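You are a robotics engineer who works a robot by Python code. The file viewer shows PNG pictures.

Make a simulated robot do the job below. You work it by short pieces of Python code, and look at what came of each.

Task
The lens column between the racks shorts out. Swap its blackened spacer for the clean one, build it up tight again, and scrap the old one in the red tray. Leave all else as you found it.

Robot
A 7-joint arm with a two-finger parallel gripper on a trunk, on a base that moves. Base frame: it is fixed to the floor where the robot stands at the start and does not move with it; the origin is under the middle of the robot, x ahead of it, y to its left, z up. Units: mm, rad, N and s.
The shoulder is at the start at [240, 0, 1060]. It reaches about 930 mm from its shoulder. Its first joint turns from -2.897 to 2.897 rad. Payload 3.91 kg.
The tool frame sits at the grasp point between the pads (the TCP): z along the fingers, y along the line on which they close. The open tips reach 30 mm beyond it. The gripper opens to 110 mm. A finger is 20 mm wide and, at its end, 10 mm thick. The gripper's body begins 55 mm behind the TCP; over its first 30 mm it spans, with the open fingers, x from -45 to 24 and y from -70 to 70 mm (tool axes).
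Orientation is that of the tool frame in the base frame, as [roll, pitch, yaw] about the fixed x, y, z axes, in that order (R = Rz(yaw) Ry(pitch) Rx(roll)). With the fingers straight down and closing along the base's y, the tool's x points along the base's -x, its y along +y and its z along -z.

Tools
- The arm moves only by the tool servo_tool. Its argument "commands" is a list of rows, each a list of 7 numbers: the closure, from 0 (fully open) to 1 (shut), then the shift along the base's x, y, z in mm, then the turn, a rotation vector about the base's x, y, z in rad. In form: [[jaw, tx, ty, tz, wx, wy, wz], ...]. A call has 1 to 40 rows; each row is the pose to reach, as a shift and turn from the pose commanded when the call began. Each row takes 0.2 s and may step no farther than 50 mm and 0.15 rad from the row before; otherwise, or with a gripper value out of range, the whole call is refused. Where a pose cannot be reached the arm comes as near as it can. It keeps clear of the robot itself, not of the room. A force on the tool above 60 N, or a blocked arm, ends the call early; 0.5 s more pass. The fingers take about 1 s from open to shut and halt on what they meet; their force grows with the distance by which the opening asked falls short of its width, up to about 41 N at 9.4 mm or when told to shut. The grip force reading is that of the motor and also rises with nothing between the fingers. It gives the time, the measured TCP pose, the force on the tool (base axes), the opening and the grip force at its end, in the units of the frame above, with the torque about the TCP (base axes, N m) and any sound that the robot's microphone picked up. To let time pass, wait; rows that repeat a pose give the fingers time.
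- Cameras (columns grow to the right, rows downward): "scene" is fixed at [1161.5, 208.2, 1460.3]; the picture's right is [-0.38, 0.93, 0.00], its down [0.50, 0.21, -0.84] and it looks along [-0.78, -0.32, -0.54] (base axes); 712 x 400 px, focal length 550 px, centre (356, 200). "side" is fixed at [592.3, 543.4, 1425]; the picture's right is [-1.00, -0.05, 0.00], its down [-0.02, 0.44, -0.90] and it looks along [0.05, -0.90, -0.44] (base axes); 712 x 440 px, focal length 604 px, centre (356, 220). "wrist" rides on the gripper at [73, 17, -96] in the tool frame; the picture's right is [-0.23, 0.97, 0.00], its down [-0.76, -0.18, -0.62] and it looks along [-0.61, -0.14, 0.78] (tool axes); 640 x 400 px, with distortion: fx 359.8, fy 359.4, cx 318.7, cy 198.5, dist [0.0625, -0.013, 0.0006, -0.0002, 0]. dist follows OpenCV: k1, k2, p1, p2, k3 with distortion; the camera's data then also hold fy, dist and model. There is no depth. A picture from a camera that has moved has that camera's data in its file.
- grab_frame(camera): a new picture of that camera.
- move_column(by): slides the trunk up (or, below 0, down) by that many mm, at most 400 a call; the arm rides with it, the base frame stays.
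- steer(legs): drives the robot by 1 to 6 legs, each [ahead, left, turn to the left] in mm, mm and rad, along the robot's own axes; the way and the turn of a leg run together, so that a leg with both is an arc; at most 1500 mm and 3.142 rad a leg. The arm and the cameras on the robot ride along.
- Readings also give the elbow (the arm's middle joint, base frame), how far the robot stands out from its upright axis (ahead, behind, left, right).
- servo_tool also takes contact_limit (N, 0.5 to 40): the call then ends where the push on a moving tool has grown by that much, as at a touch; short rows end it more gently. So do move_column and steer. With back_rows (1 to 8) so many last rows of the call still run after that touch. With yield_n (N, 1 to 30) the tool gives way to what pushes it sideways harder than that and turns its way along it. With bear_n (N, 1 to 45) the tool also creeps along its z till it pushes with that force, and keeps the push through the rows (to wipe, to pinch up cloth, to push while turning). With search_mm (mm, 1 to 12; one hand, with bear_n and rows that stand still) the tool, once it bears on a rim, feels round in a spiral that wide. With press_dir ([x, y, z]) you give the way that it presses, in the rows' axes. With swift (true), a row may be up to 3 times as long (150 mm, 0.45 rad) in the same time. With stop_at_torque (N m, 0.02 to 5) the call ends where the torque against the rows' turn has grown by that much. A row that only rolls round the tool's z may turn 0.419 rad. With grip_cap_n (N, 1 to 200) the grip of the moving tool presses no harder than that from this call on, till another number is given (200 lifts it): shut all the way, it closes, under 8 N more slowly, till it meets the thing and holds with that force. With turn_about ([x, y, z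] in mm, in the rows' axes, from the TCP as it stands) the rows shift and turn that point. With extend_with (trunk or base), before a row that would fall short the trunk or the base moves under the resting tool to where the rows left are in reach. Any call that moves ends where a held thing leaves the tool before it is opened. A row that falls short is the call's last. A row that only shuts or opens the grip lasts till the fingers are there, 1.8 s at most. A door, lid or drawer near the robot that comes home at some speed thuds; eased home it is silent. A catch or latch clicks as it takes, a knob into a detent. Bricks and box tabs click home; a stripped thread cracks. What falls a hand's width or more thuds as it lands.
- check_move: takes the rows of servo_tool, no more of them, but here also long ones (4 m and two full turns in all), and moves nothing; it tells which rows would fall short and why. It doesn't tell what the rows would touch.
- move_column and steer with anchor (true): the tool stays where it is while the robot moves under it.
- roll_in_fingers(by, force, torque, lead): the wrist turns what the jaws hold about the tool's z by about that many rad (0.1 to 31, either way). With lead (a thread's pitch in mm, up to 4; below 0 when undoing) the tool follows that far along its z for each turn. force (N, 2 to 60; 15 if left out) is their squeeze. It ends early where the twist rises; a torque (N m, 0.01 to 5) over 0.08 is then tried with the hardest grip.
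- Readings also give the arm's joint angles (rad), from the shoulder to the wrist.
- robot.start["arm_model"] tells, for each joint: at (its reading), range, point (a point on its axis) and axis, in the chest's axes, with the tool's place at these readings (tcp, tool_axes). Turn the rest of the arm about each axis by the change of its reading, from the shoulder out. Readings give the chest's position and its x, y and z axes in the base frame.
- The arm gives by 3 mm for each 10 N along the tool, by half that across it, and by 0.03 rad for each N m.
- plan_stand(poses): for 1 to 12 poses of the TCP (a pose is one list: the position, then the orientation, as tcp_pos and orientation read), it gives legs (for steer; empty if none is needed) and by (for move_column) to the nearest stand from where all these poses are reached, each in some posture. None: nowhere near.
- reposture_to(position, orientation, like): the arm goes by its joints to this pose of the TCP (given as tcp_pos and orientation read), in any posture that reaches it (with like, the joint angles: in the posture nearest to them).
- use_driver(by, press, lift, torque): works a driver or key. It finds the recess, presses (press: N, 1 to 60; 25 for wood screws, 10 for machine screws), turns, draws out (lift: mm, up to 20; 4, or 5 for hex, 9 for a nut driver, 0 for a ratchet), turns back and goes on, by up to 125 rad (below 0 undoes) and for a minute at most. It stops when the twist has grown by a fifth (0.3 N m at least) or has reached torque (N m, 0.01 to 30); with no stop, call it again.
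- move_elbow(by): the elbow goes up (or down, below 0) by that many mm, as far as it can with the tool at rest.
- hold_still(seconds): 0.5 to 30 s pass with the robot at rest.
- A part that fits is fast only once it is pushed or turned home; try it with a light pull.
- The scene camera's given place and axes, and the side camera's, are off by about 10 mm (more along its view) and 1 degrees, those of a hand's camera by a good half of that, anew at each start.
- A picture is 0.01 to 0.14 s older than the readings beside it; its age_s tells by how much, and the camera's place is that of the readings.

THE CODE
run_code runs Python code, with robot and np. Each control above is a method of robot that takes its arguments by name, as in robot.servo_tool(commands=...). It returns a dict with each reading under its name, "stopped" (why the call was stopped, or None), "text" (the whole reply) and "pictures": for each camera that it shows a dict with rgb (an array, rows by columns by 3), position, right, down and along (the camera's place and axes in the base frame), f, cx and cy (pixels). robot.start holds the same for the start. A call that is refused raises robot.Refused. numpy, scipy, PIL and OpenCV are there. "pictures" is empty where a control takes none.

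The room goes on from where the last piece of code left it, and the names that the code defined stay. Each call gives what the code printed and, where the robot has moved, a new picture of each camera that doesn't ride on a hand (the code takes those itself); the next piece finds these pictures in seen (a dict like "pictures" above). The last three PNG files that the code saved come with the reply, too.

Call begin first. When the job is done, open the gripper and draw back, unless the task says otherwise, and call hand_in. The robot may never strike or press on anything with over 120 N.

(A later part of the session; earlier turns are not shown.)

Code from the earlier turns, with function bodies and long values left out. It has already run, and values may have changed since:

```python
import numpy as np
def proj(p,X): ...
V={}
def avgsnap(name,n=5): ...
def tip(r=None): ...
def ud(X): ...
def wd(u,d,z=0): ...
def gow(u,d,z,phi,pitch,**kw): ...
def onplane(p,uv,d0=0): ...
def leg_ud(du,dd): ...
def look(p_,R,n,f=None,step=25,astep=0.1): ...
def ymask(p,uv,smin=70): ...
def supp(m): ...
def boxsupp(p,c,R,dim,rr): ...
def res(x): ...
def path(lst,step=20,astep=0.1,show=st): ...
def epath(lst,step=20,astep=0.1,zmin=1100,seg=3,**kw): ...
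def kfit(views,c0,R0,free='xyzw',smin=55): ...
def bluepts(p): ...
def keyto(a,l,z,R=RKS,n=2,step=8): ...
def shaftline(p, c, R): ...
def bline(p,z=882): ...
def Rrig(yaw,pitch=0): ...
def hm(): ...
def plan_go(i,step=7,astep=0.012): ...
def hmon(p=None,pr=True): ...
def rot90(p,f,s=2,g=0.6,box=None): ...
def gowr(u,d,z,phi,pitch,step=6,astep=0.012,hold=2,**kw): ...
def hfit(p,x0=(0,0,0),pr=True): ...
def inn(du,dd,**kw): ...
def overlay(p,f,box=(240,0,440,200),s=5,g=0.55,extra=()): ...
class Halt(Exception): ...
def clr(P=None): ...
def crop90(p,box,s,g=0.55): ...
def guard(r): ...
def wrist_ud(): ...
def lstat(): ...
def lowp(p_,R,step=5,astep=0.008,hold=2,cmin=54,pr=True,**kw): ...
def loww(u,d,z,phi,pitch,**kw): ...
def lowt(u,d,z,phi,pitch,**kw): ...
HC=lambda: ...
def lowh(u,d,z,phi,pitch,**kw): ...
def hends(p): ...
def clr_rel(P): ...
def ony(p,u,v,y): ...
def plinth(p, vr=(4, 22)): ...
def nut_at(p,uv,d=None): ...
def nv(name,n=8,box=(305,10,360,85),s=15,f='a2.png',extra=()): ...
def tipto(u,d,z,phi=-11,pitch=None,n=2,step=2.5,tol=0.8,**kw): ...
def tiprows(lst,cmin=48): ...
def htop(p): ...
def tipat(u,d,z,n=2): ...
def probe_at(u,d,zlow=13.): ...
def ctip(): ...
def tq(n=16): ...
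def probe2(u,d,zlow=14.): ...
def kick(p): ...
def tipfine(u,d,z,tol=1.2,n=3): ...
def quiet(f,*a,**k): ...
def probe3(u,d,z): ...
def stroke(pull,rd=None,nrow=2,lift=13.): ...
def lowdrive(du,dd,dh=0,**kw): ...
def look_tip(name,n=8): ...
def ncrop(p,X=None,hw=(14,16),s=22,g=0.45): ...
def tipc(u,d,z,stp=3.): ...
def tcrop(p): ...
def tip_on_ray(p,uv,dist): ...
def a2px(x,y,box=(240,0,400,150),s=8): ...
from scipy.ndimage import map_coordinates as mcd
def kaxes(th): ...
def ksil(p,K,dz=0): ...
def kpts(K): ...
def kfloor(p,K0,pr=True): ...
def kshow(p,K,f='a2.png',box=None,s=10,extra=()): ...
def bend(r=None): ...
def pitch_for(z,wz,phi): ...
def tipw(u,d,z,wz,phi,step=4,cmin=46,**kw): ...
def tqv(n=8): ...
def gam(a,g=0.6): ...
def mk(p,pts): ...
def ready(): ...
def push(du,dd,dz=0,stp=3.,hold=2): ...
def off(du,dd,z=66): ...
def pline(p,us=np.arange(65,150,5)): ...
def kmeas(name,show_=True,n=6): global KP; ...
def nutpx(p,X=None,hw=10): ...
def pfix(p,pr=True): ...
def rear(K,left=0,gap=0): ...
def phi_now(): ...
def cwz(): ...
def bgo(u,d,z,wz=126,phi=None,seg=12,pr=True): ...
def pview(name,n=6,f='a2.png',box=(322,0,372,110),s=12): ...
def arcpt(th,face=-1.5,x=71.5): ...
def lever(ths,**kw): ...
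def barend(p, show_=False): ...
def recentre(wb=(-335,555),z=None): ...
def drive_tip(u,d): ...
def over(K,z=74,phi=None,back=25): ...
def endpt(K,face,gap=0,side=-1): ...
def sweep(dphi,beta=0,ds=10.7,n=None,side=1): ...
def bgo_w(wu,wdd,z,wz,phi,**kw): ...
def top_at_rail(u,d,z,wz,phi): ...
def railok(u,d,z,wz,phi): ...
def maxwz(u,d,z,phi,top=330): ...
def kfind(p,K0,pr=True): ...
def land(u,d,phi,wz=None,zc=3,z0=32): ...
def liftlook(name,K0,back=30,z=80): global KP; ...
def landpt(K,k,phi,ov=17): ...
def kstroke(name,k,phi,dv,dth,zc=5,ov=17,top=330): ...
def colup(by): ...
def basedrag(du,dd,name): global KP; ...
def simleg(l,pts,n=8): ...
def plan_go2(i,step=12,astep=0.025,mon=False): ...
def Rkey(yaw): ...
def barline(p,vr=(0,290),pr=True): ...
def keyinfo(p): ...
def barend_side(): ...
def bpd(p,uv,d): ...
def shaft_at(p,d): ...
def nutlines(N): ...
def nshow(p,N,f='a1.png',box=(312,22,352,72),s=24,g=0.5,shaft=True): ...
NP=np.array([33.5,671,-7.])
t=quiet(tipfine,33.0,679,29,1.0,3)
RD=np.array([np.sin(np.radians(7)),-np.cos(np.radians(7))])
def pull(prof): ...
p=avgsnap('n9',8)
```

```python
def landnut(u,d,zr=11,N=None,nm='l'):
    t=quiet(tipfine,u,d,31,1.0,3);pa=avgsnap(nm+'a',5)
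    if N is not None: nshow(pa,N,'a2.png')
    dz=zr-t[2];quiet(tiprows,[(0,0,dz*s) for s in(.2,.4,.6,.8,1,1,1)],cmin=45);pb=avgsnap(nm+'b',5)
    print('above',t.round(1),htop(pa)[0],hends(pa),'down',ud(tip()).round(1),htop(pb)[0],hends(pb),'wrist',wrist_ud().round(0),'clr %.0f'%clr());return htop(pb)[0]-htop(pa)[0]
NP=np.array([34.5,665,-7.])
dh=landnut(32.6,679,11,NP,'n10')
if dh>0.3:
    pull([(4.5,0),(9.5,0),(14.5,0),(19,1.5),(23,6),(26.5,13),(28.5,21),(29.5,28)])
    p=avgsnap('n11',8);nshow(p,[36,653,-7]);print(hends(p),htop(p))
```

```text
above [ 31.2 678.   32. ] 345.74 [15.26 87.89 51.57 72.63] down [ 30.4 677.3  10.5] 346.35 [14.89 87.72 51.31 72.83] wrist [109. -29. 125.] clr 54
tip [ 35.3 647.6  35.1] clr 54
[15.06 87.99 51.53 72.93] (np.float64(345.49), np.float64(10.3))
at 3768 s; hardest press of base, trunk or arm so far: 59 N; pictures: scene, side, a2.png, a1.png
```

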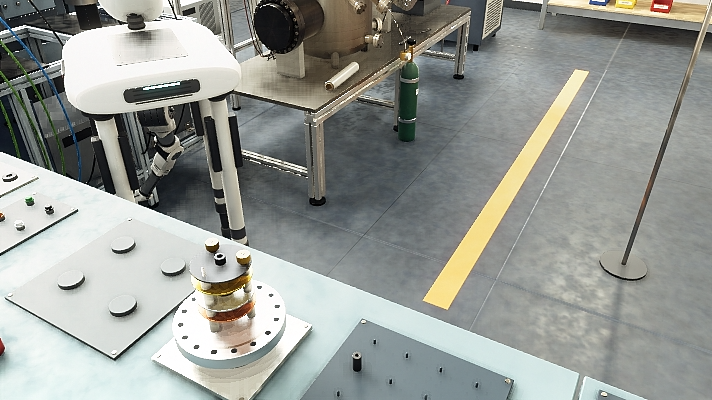

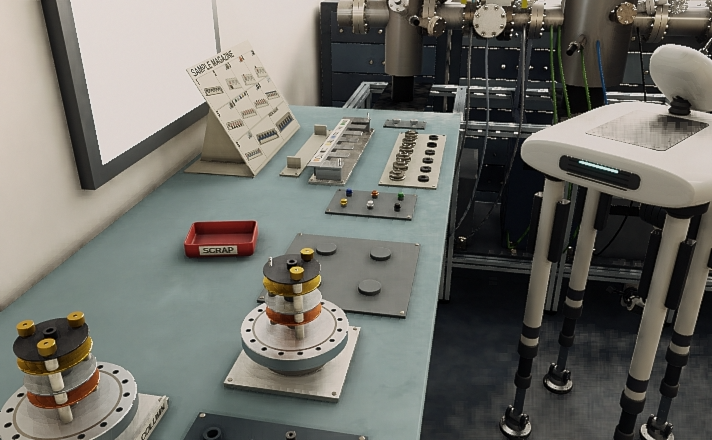

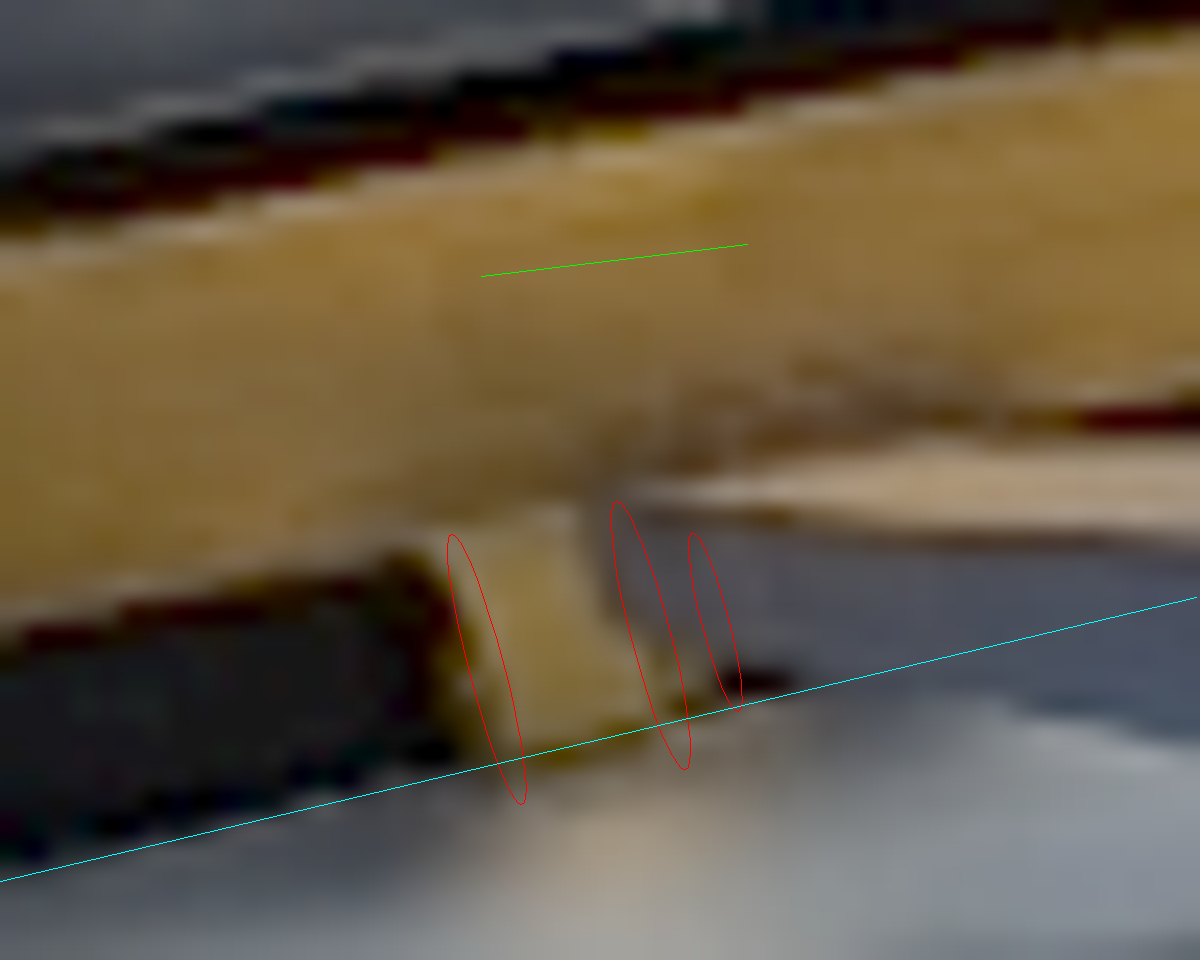

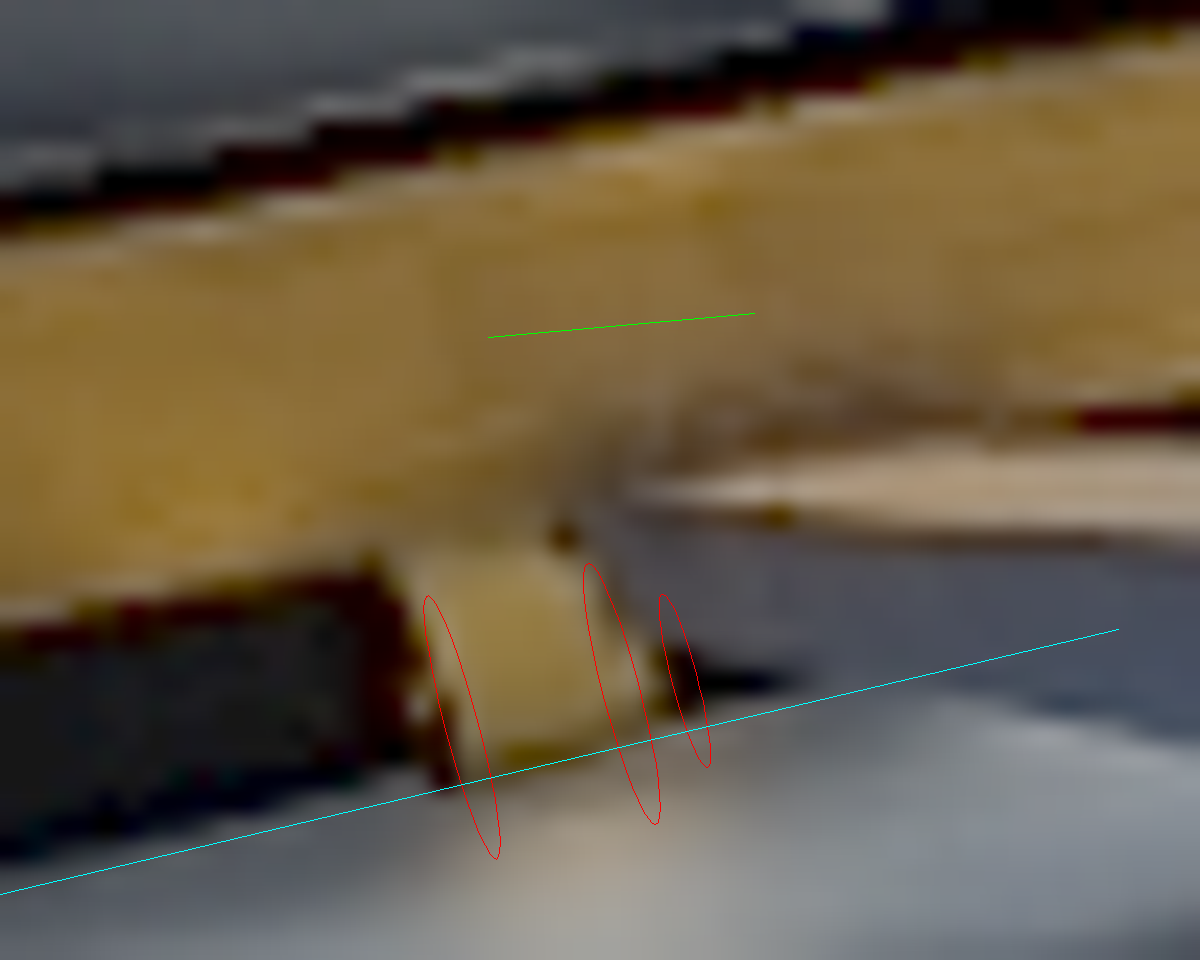

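```python
def nutmeas(p,u0=35,d0=671,pr=True):
    q=pfix(p,pr=False);e,n=pline(p,np.r_[-12:14:4,55:150:5]);g=p['rgb'].astype(float).mean(2)
    us=np.arange(u0-16,u0+16,0.25);P_=lambda U,Z:mcd(g,np.array([proj(q,wd(u,d0,z)) for u,z in zip(np.broadcast_to(U,np.broadcast(U,Z).shape),np.broadcast_to(Z,np.broadcast(U,Z).shape))]).T[::-1],order=1)
    row=np.mean([P_(us,z) for z in(9,11,13)],0);lvl=(row.max()*0.8+np.median(row[-12:]))/2;k=np.nonzero(row>lvl)[0];ul=us[k.max()];ur=us[k.min()]
    zs=np.arange(6,24,0.1);col=np.mean([P_(ul-o,zs) for o in(2.5,4,5.5)],0);top=np.median(col[:40]);bg=col[-25:].min();i=np.nonzero(col<(top+bg)/2)[0][0]
    if pr: print('plinth off %.2f (%d) left edge %.1f right edge %.1f top %.2f lum %.0f bg %.0f'%(e,n,ul,ur,zs[i],top,bg))
    return q
for k in('n2','n3'): nutmeas(V[k])
quiet(tipc,36,630,36);quiet(tipc,34,615,50);lstat()
p=avgsnap('n12',10);q=nutmeas(p);nshow(q,[34,671,-7],box=(305,15,345,65));nshow(pfix(V['n3']),[34,671,-7],'a2.png',box=(305,15,345,65));print(hends(p),htop(p))
```

```text
plinth off 0.30 (25) left edge 38.0 right edge 24.0 top 16.60 lum 72 bg 4
plinth off 0.87 (16) left edge 37.2 right edge 23.5 top 17.20 lum 57 bg 2
q [ 0.44  0.79 -2.3   1.01 -1.48 -0.86 -1.94] h 687.3 clr 48 base [ 378. -625.] el [  35. -294.  418.] wr [113.1 -94.7 125.2] phi -9.38 pitch -7.08 tip [ 37.  616.4  46.6]
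plinth off 0.36 (10) left edge 38.0 right edge 24.5 top 16.70 lum 58 bg 8
   plinth line off by 0.87 px (16), nut sideways 0.00
[14.96 87.59 51.28 72.63] (np.float64(345.34), np.float64(10.3))
at 3771 s; hardest press of base, trunk or arm so far: 59 N; pictures: scene, side, a1.png, a2.png
```

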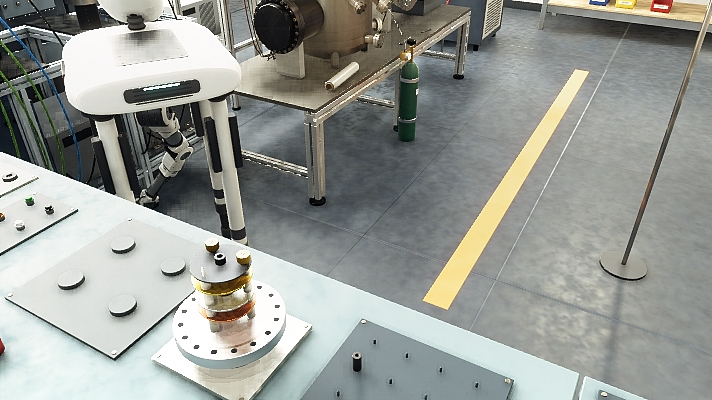

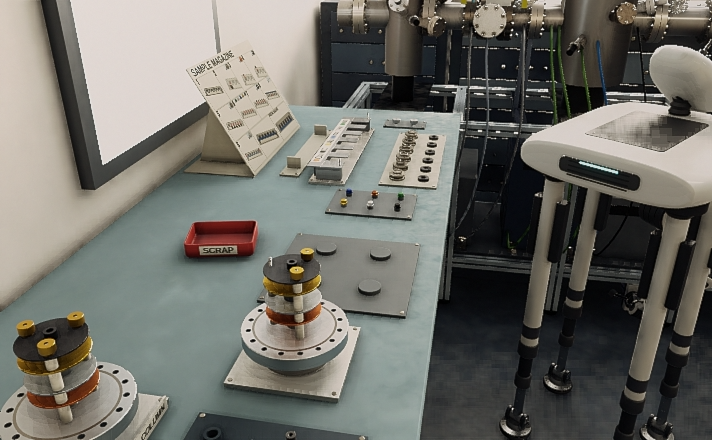

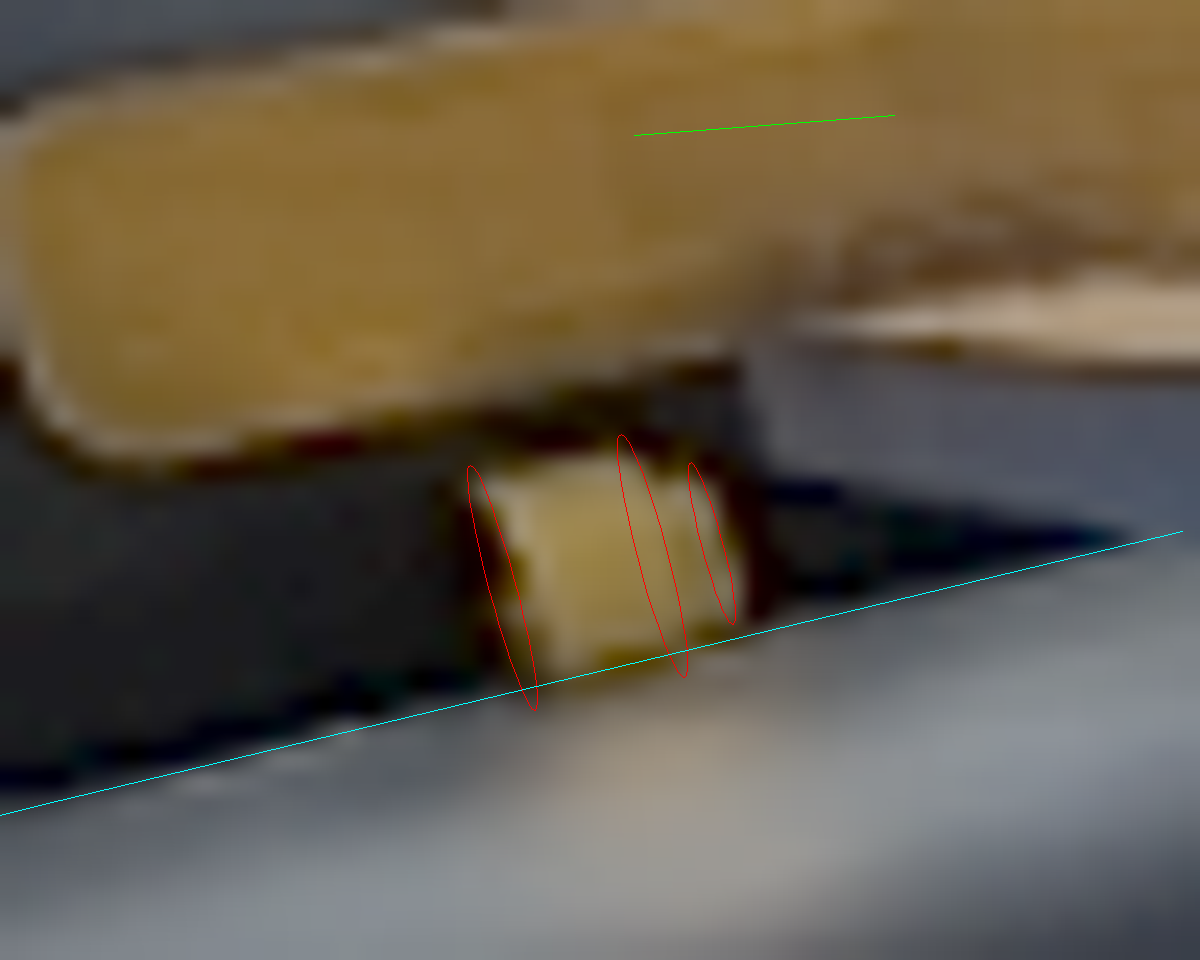

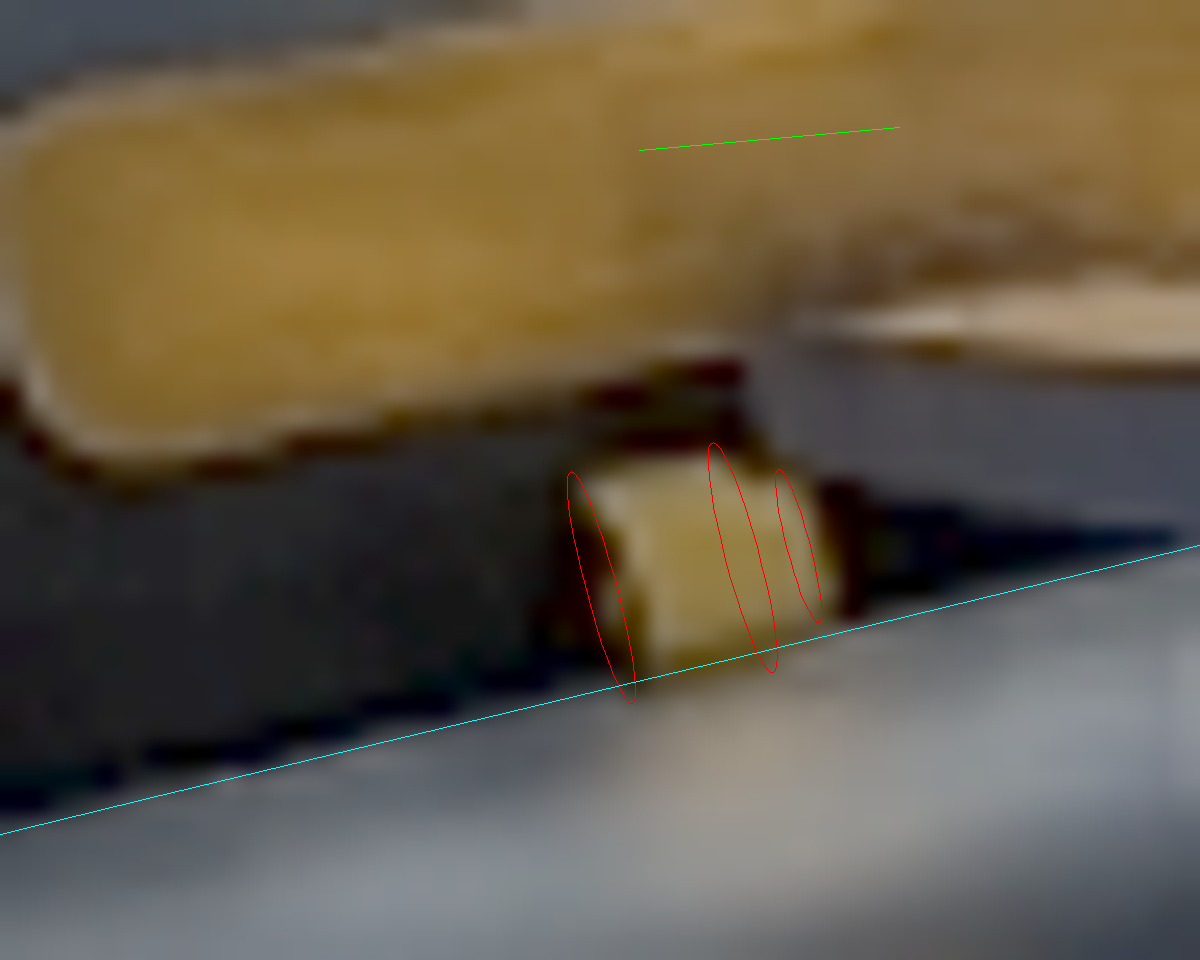

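```python
quiet(tipc,34,630,34)
dh=landnut(32.5,680,9,None,'n13')
def hstat(nm=None,n=5):
    p=avgsnap(nm or 'tmp',n);return ud(tip()).round(1),htop(p)[0],hends(p)[2:]
out=[hstat()]
for i in range(8):
    quiet(tiprows,[(*(RD*1.5),0),(*(RD*3),0),(*(RD*3),0),(*(RD*3),0)],cmin=45);out.append(hstat('pr%d'%i))
for o in out: print(o)
quiet(tiprows,[(0,0,z) for z in(4,9,15,21,25,25,25)],cmin=45);print(hstat())
```

```text
above [ 31.4 679.8  30.1] 345.67 [14.94 88.07 51.5  73.13] down [ 33.7 680.1   7.8] 346.08 [15.12 87.86 51.49 72.73] wrist [110. -26. 124.] clr 51
(array([ 33.7, 680.1,   7.8]), np.float64(346.07), array([51.44, 72.73]))
(array([ 34.3, 676.3,   7.6]), np.float64(346.13), array([51.34, 72.83]))
(array([ 35. , 673.5,   8.8]), np.float64(346.06), array([51.57, 72.63]))
(array([ 35.4, 669.7,   8.8]), np.float64(345.52), array([51.49, 72.54]))
(array([ 36.5, 667.4,   8.5]), np.float64(345.54), array([51.4 , 72.63]))
(array([ 36.3, 664.2,   9.2]), np.float64(345.47), array([51.34, 72.73]))
(array([ 36.8, 662.4,   8.1]), np.float64(345.49), array([51.41, 72.93]))
(array([ 36.5, 657.6,   8.3]), np.float64(345.5), array([51.15, 73.13]))
(array([ 37.2, 655.1,   7.7]), np.float64(345.55), array([51.36, 72.73]))
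(array([ 37.7, 655.4,  33.6]), np.float64(345.56), array([51.53, 72.73]))
at 3789 s; hardest press of base, trunk or arm so far: 59 N; pictures: scene, side
```

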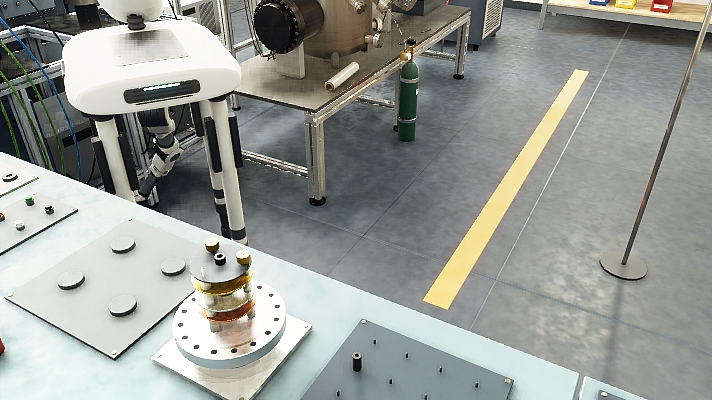

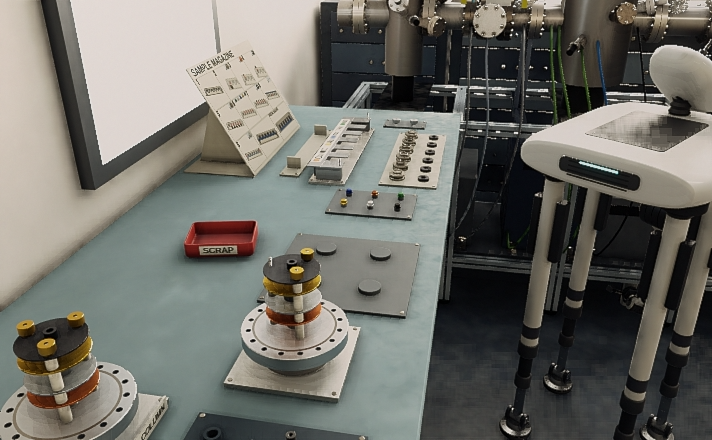

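```python
bgo(33,672,31,122,-9.5,pr=False);lstat()
dh=landnut(31.6,686,8,None,'n14');p=V['n14a'];nshow(p,[32,679,-7],'a2.png')
out=[hstat('pr0',8)]
for i in range(6):
    quiet(tiprows,[(*(RD*1.5),0),(*(RD*3),0),(*(RD*3),0),(*(RD*3),0)],cmin=45);out.append(hstat('pr%d'%(i+1),8))
for o in out: print(o)
quiet(tiprows,[(0,0,z) for z in(4,9,15,21,25,25,25)],cmin=45);print(hstat('n15',8));nshow(V['n15'],[32,679,-7])
```

```text
q [ 0.17  0.77 -2.16  0.7  -1.49 -0.82 -1.76] h 687.3 clr 49 base [ 378. -625.] el [  85. -246.  415.] wr [110.7 -38.1 119.4] phi -9.36 pitch -8.11 tip [ 35.  671.5  28. ]
above [ 30.9 685.   30.2] 345.49 [15.13 88.05 51.59 72.93] down [ 31.6 687.3  11.6] 345.58 [14.6  87.92 51.26 73.32] wrist [106. -20. 118.] clr 47
(array([ 31.6, 687.3,  11.6]), np.float64(345.57), array([51.25, 73.32]))
(array([ 29.5, 682.6,  12.2]), np.float64(345.55), array([51.17, 73.32]))
(array([ 32. , 679.3,  10. ]), np.float64(345.58), array([51.3 , 73.22]))
(array([ 32.7, 677.4,  12.1]), np.float64(345.55), array([51.22, 73.03]))
(array([ 31.7, 674.1,  11.7]), np.float64(345.52), array([51.21, 72.93]))
(array([ 31.3, 671.5,   8.8]), np.float64(345.56), array([51.21, 73.13]))
(array([ 31.8, 668.6,  13. ]), np.float64(345.53), array([51.22, 73.03]))
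(array([ 33.1, 667. ,  35.3]), np.float64(345.49), array([51.19, 73.13]))
at 3803 s; hardest press of base, trunk or arm so far: 59 N; pictures: scene, side, a2.png, a1.png
```

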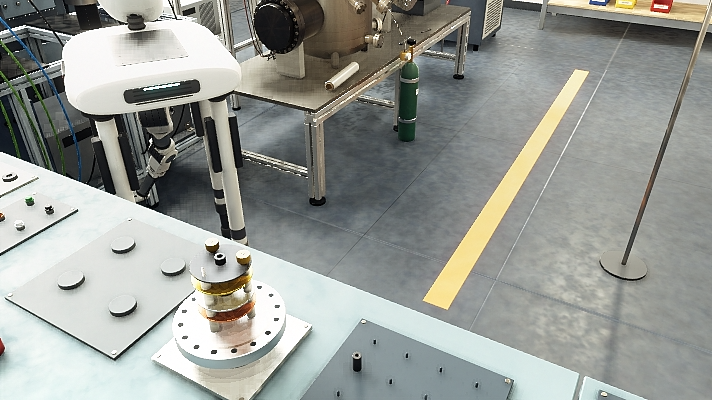

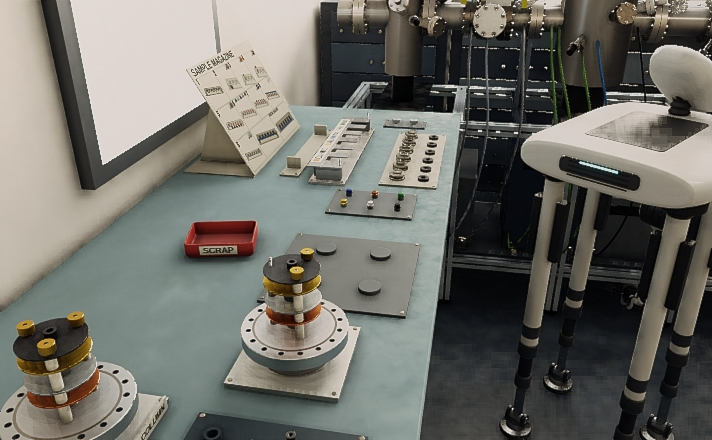

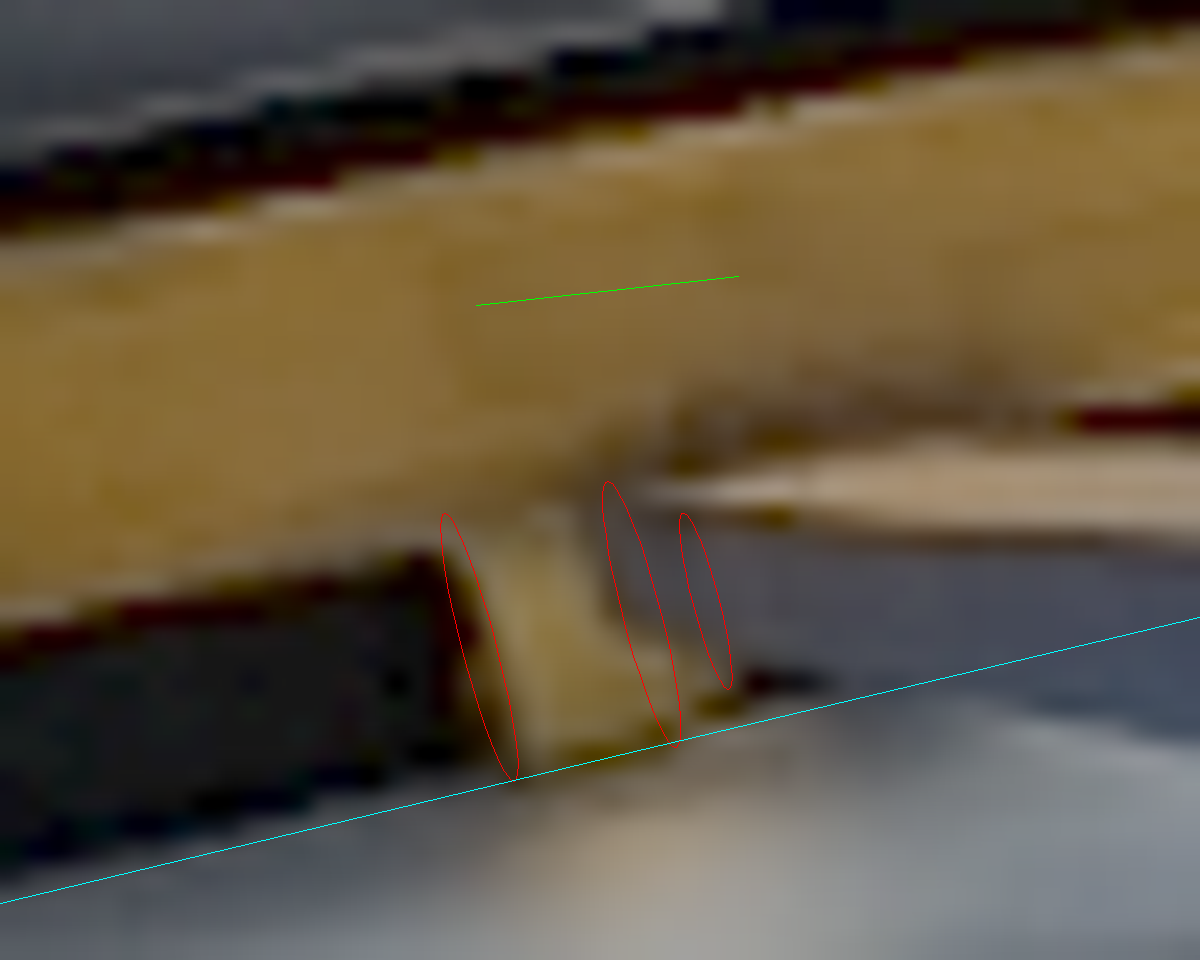

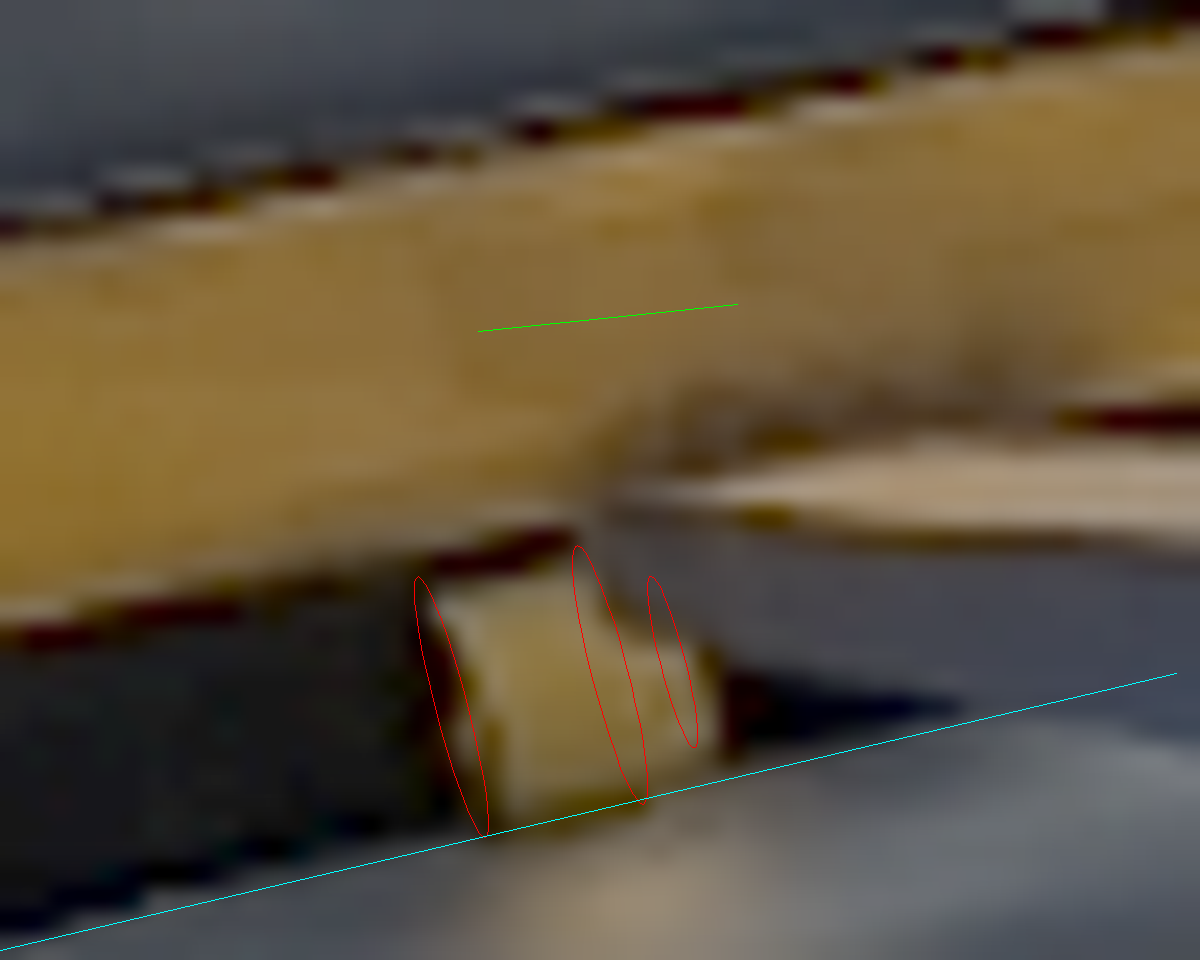

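```python
quiet(tipc,38,640,34);bgo(42,628,20,122,-9.5,pr=False);lstat();print(hstat('t0',6))
quiet(tiprows,[(0,0,-z) for z in(5,10,15,20,24,28,31,34,36,36,36)],cmin=44);lstat();print(hstat('t1',8))
p=V['t1'];nshow(p,[32,679,-7],box=(326,22,366,72),g=0.6)
quiet(tiprows,[(0,0,z) for z in(3,7,12,18,25,32,40,46,50,50,50)],cmin=44);print(hstat('t2',8))
```

```text
q [ 0.36  0.78 -2.26  0.92 -1.45 -0.84 -1.91] h 687.1 clr 48 base [ 378. -625.] el [  50. -279.  416.] wr [118.6 -79.5 120.2] phi -9.36 pitch -8.90 tip [ 43.1 628.8  18.8]
(array([ 43.1, 628.8,  18.8]), np.float64(345.58), array([50.83, 73.13]))
q [ 0.32  0.78 -2.25  0.88 -1.45 -0.81 -1.89] h 687.2 clr 47 base [ 378. -625.] el [  57. -273.  414.] wr [117.4 -73.9 118.9] phi -9.09 pitch -10.59 tip [ 45.8 631.5  -3.3]
(array([ 45.8, 631.5,  -3.3]), np.float64(348.33), array([50.51, 73.52]))
(array([ 44.9, 629.7,  32.4]), np.float64(346.04), array([51.18, 72.44]))
at 3811 s; hardest press of base, trunk or arm so far: 59 N; pictures: scene, side, a1.png
```

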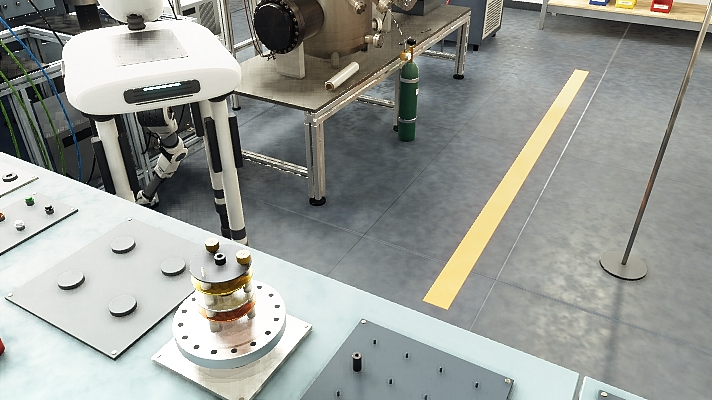

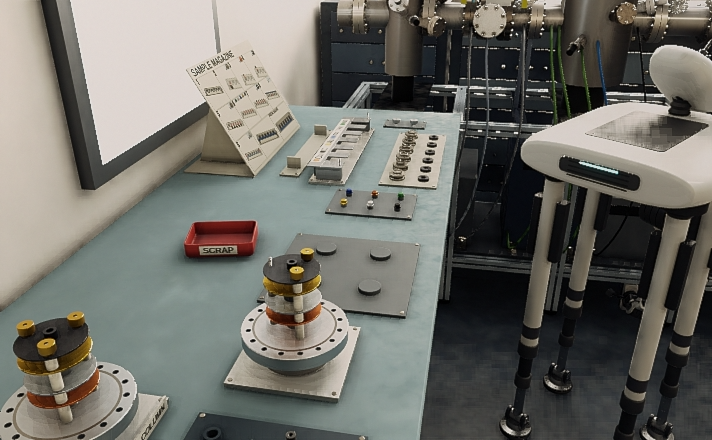

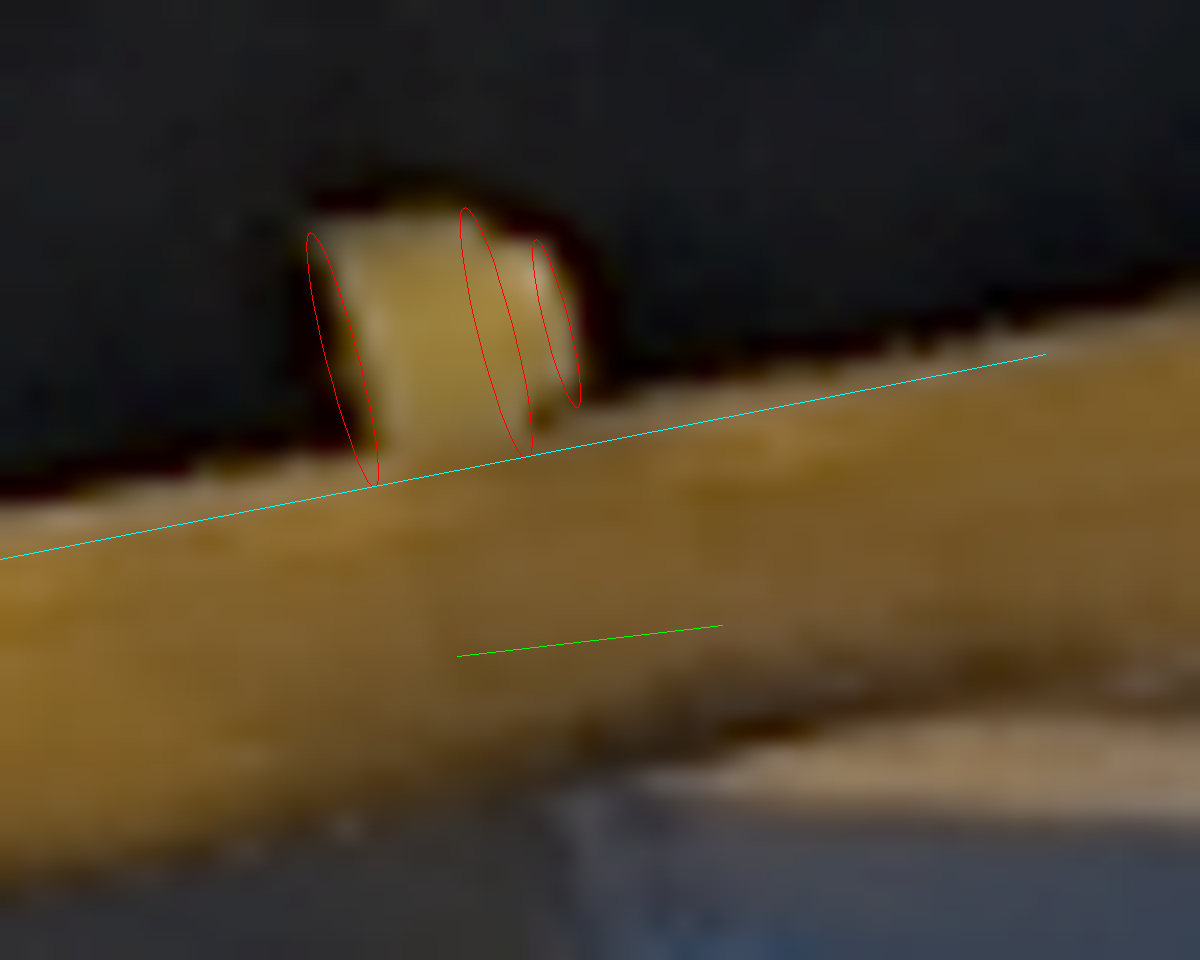

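```python
bgo(35,668,33,125,-9.5,pr=False);lstat()
t=quiet(tipfine,34,680,31,1.0,3);print(hstat('u0',6));nshow(V['u0'],[32,679,-7],'a2.png')
for zr in(16,8,1.5):
    dz=zr-ud(tip())[2];quiet(tiprows,[(0,0,dz*s) for s in(.25,.5,.75,1,1,1)],cmin=45);print(hstat('u1',8))
nshow(V['u1'],[32,679,-7],box=(326,22,366,72),g=0.45)
```

```text
q [ 0.2   0.78 -2.18  0.74 -1.47 -0.83 -1.79] h 687.1 clr 50 base [ 378. -625.] el [  78. -249.  417.] wr [110.7 -41.4 122.8] phi -9.20 pitch -7.88 tip [ 37.1 668.8  34.3]
(array([ 33.5, 680. ,  31.9]), np.float64(346.07), array([51.08, 72.93]))
(array([ 31.8, 680.4,  14.6]), np.float64(345.96), array([51.18, 72.83]))
(array([ 33. , 679.1,   6.8]), np.float64(345.91), array([50.89, 72.93]))
(array([ 36.4, 679.3,   5.2]), np.float64(345.81), array([50.94, 72.54]))
at 3822 s; hardest press of base, trunk or arm so far: 59 N; pictures: scene, side, a2.png, a1.png
```

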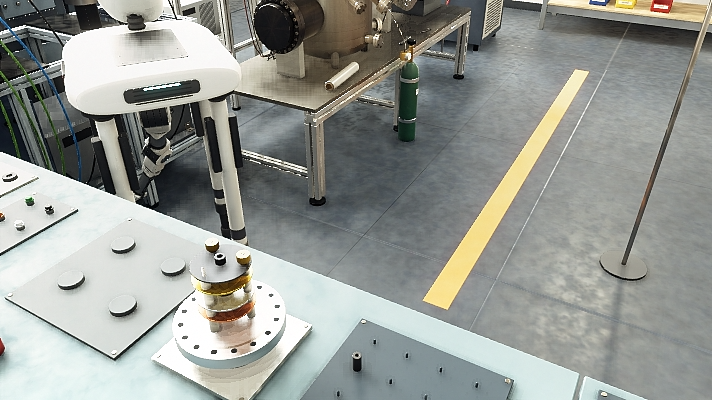

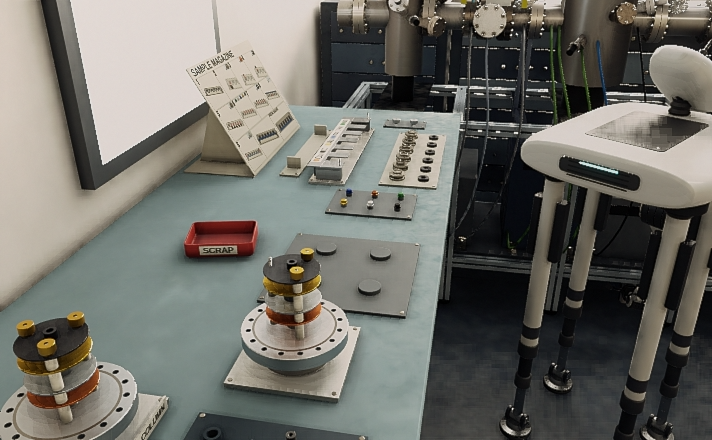

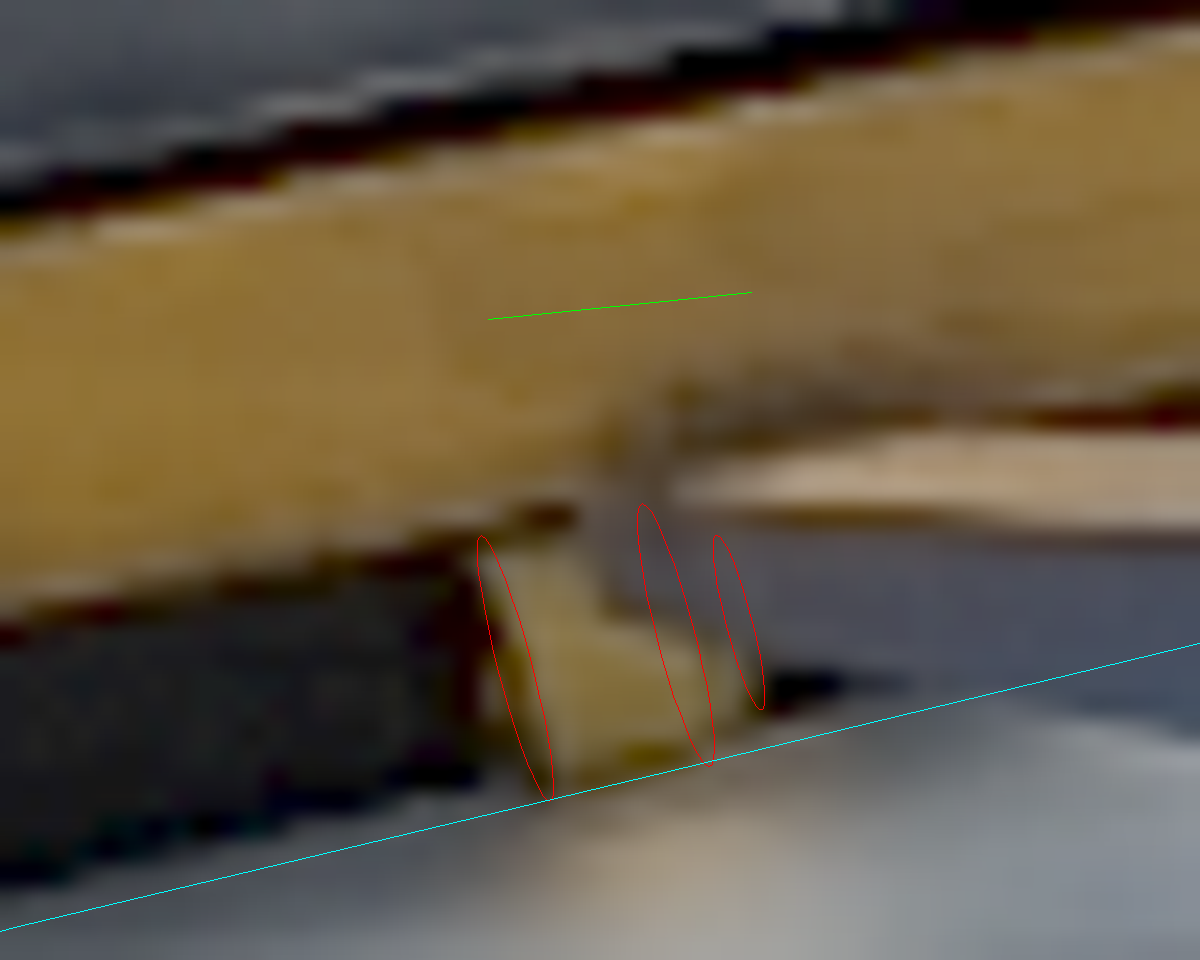

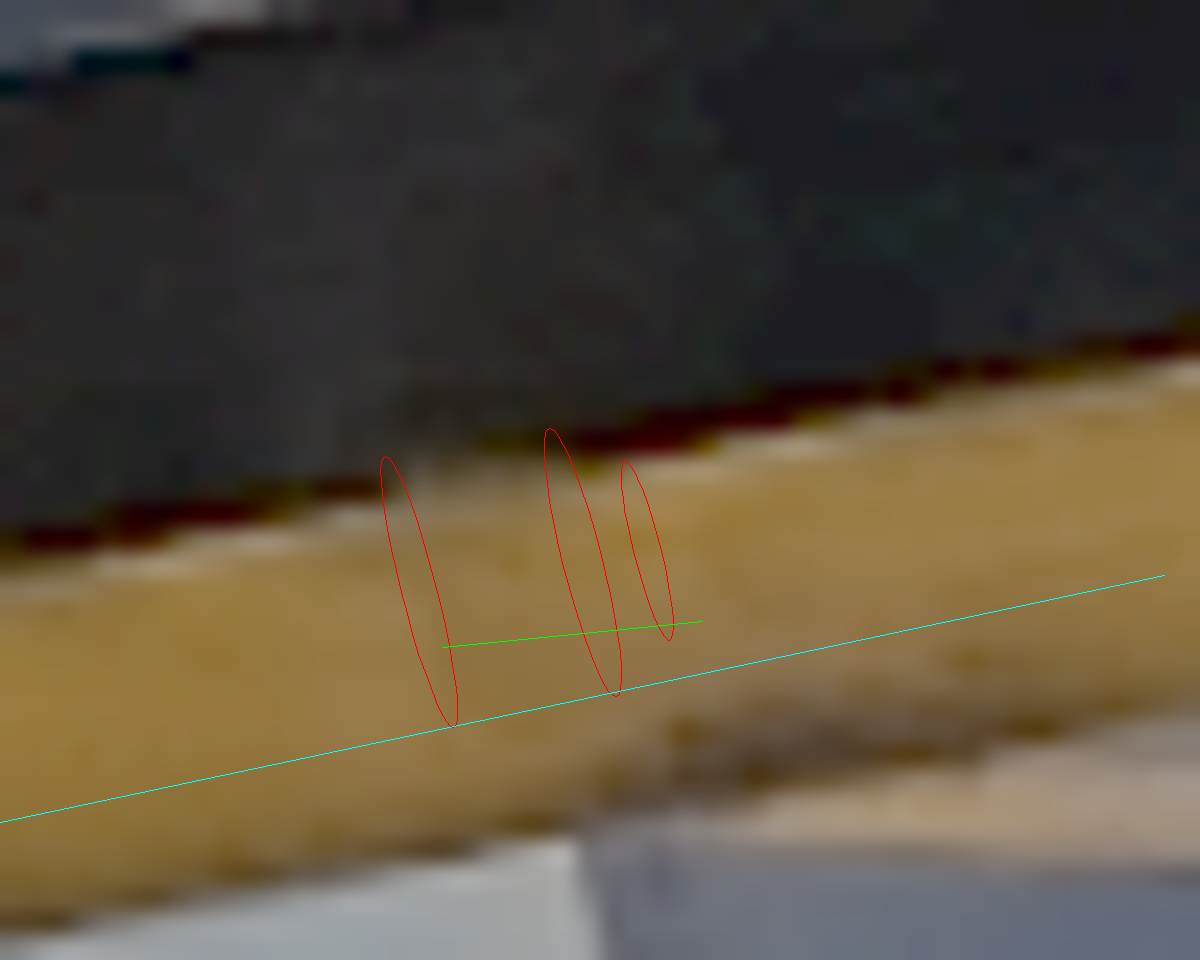

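```python
def up(z=31):
    dz=z-ctip()[2];k=max(3,int(dz/5));quiet(tiprows,[(0,0,dz*(i+1)/k) for i in range(k)]+[(0,0,dz)]*2,cmin=45)
def down(zr):
    dz=zr-ud(tip())[2];k=max(3,int(-dz/4));quiet(tiprows,[(0,0,dz*(i+1)/k) for i in range(k)]+[(0,0,dz)]*2,cmin=45)
up(31);print(hstat('v0',8))
quiet(tipc,62,678,31);down(13);print(hstat('v1',8))
for u in(54,48,44,41.5):
    c=ctip();du=u-ud(tip())[0];quiet(tiprows,[(du*s,0,0) for s in(.25,.5,.75,1,1,1)],cmin=45);print(hstat('v2',8))
nshow(V['v2'],[32,679,-7])
```

```text
(array([ 33.6, 680.1,  30.7]), np.float64(345.68), array([51.16, 72.24]))
(array([ 64.4, 678.3,  14.7]), np.float64(345.79), array([51.09, 72.93]))
(array([ 51.8, 679.4,  16.4]), np.float64(345.79), array([51.19, 73.32]))
(array([ 49.1, 679.9,  14.6]), np.float64(345.9), array([51.31, 73.52]))
(array([ 44.5, 680.6,  16.7]), np.float64(345.78), array([51.69, 72.54]))
(array([ 41.4, 679.6,  15.3]), np.float64(345.89), array([51.74, 72.73]))
at 3833 s; hardest press of base, trunk or arm so far: 59 N; pictures: scene, side, a1.png
```

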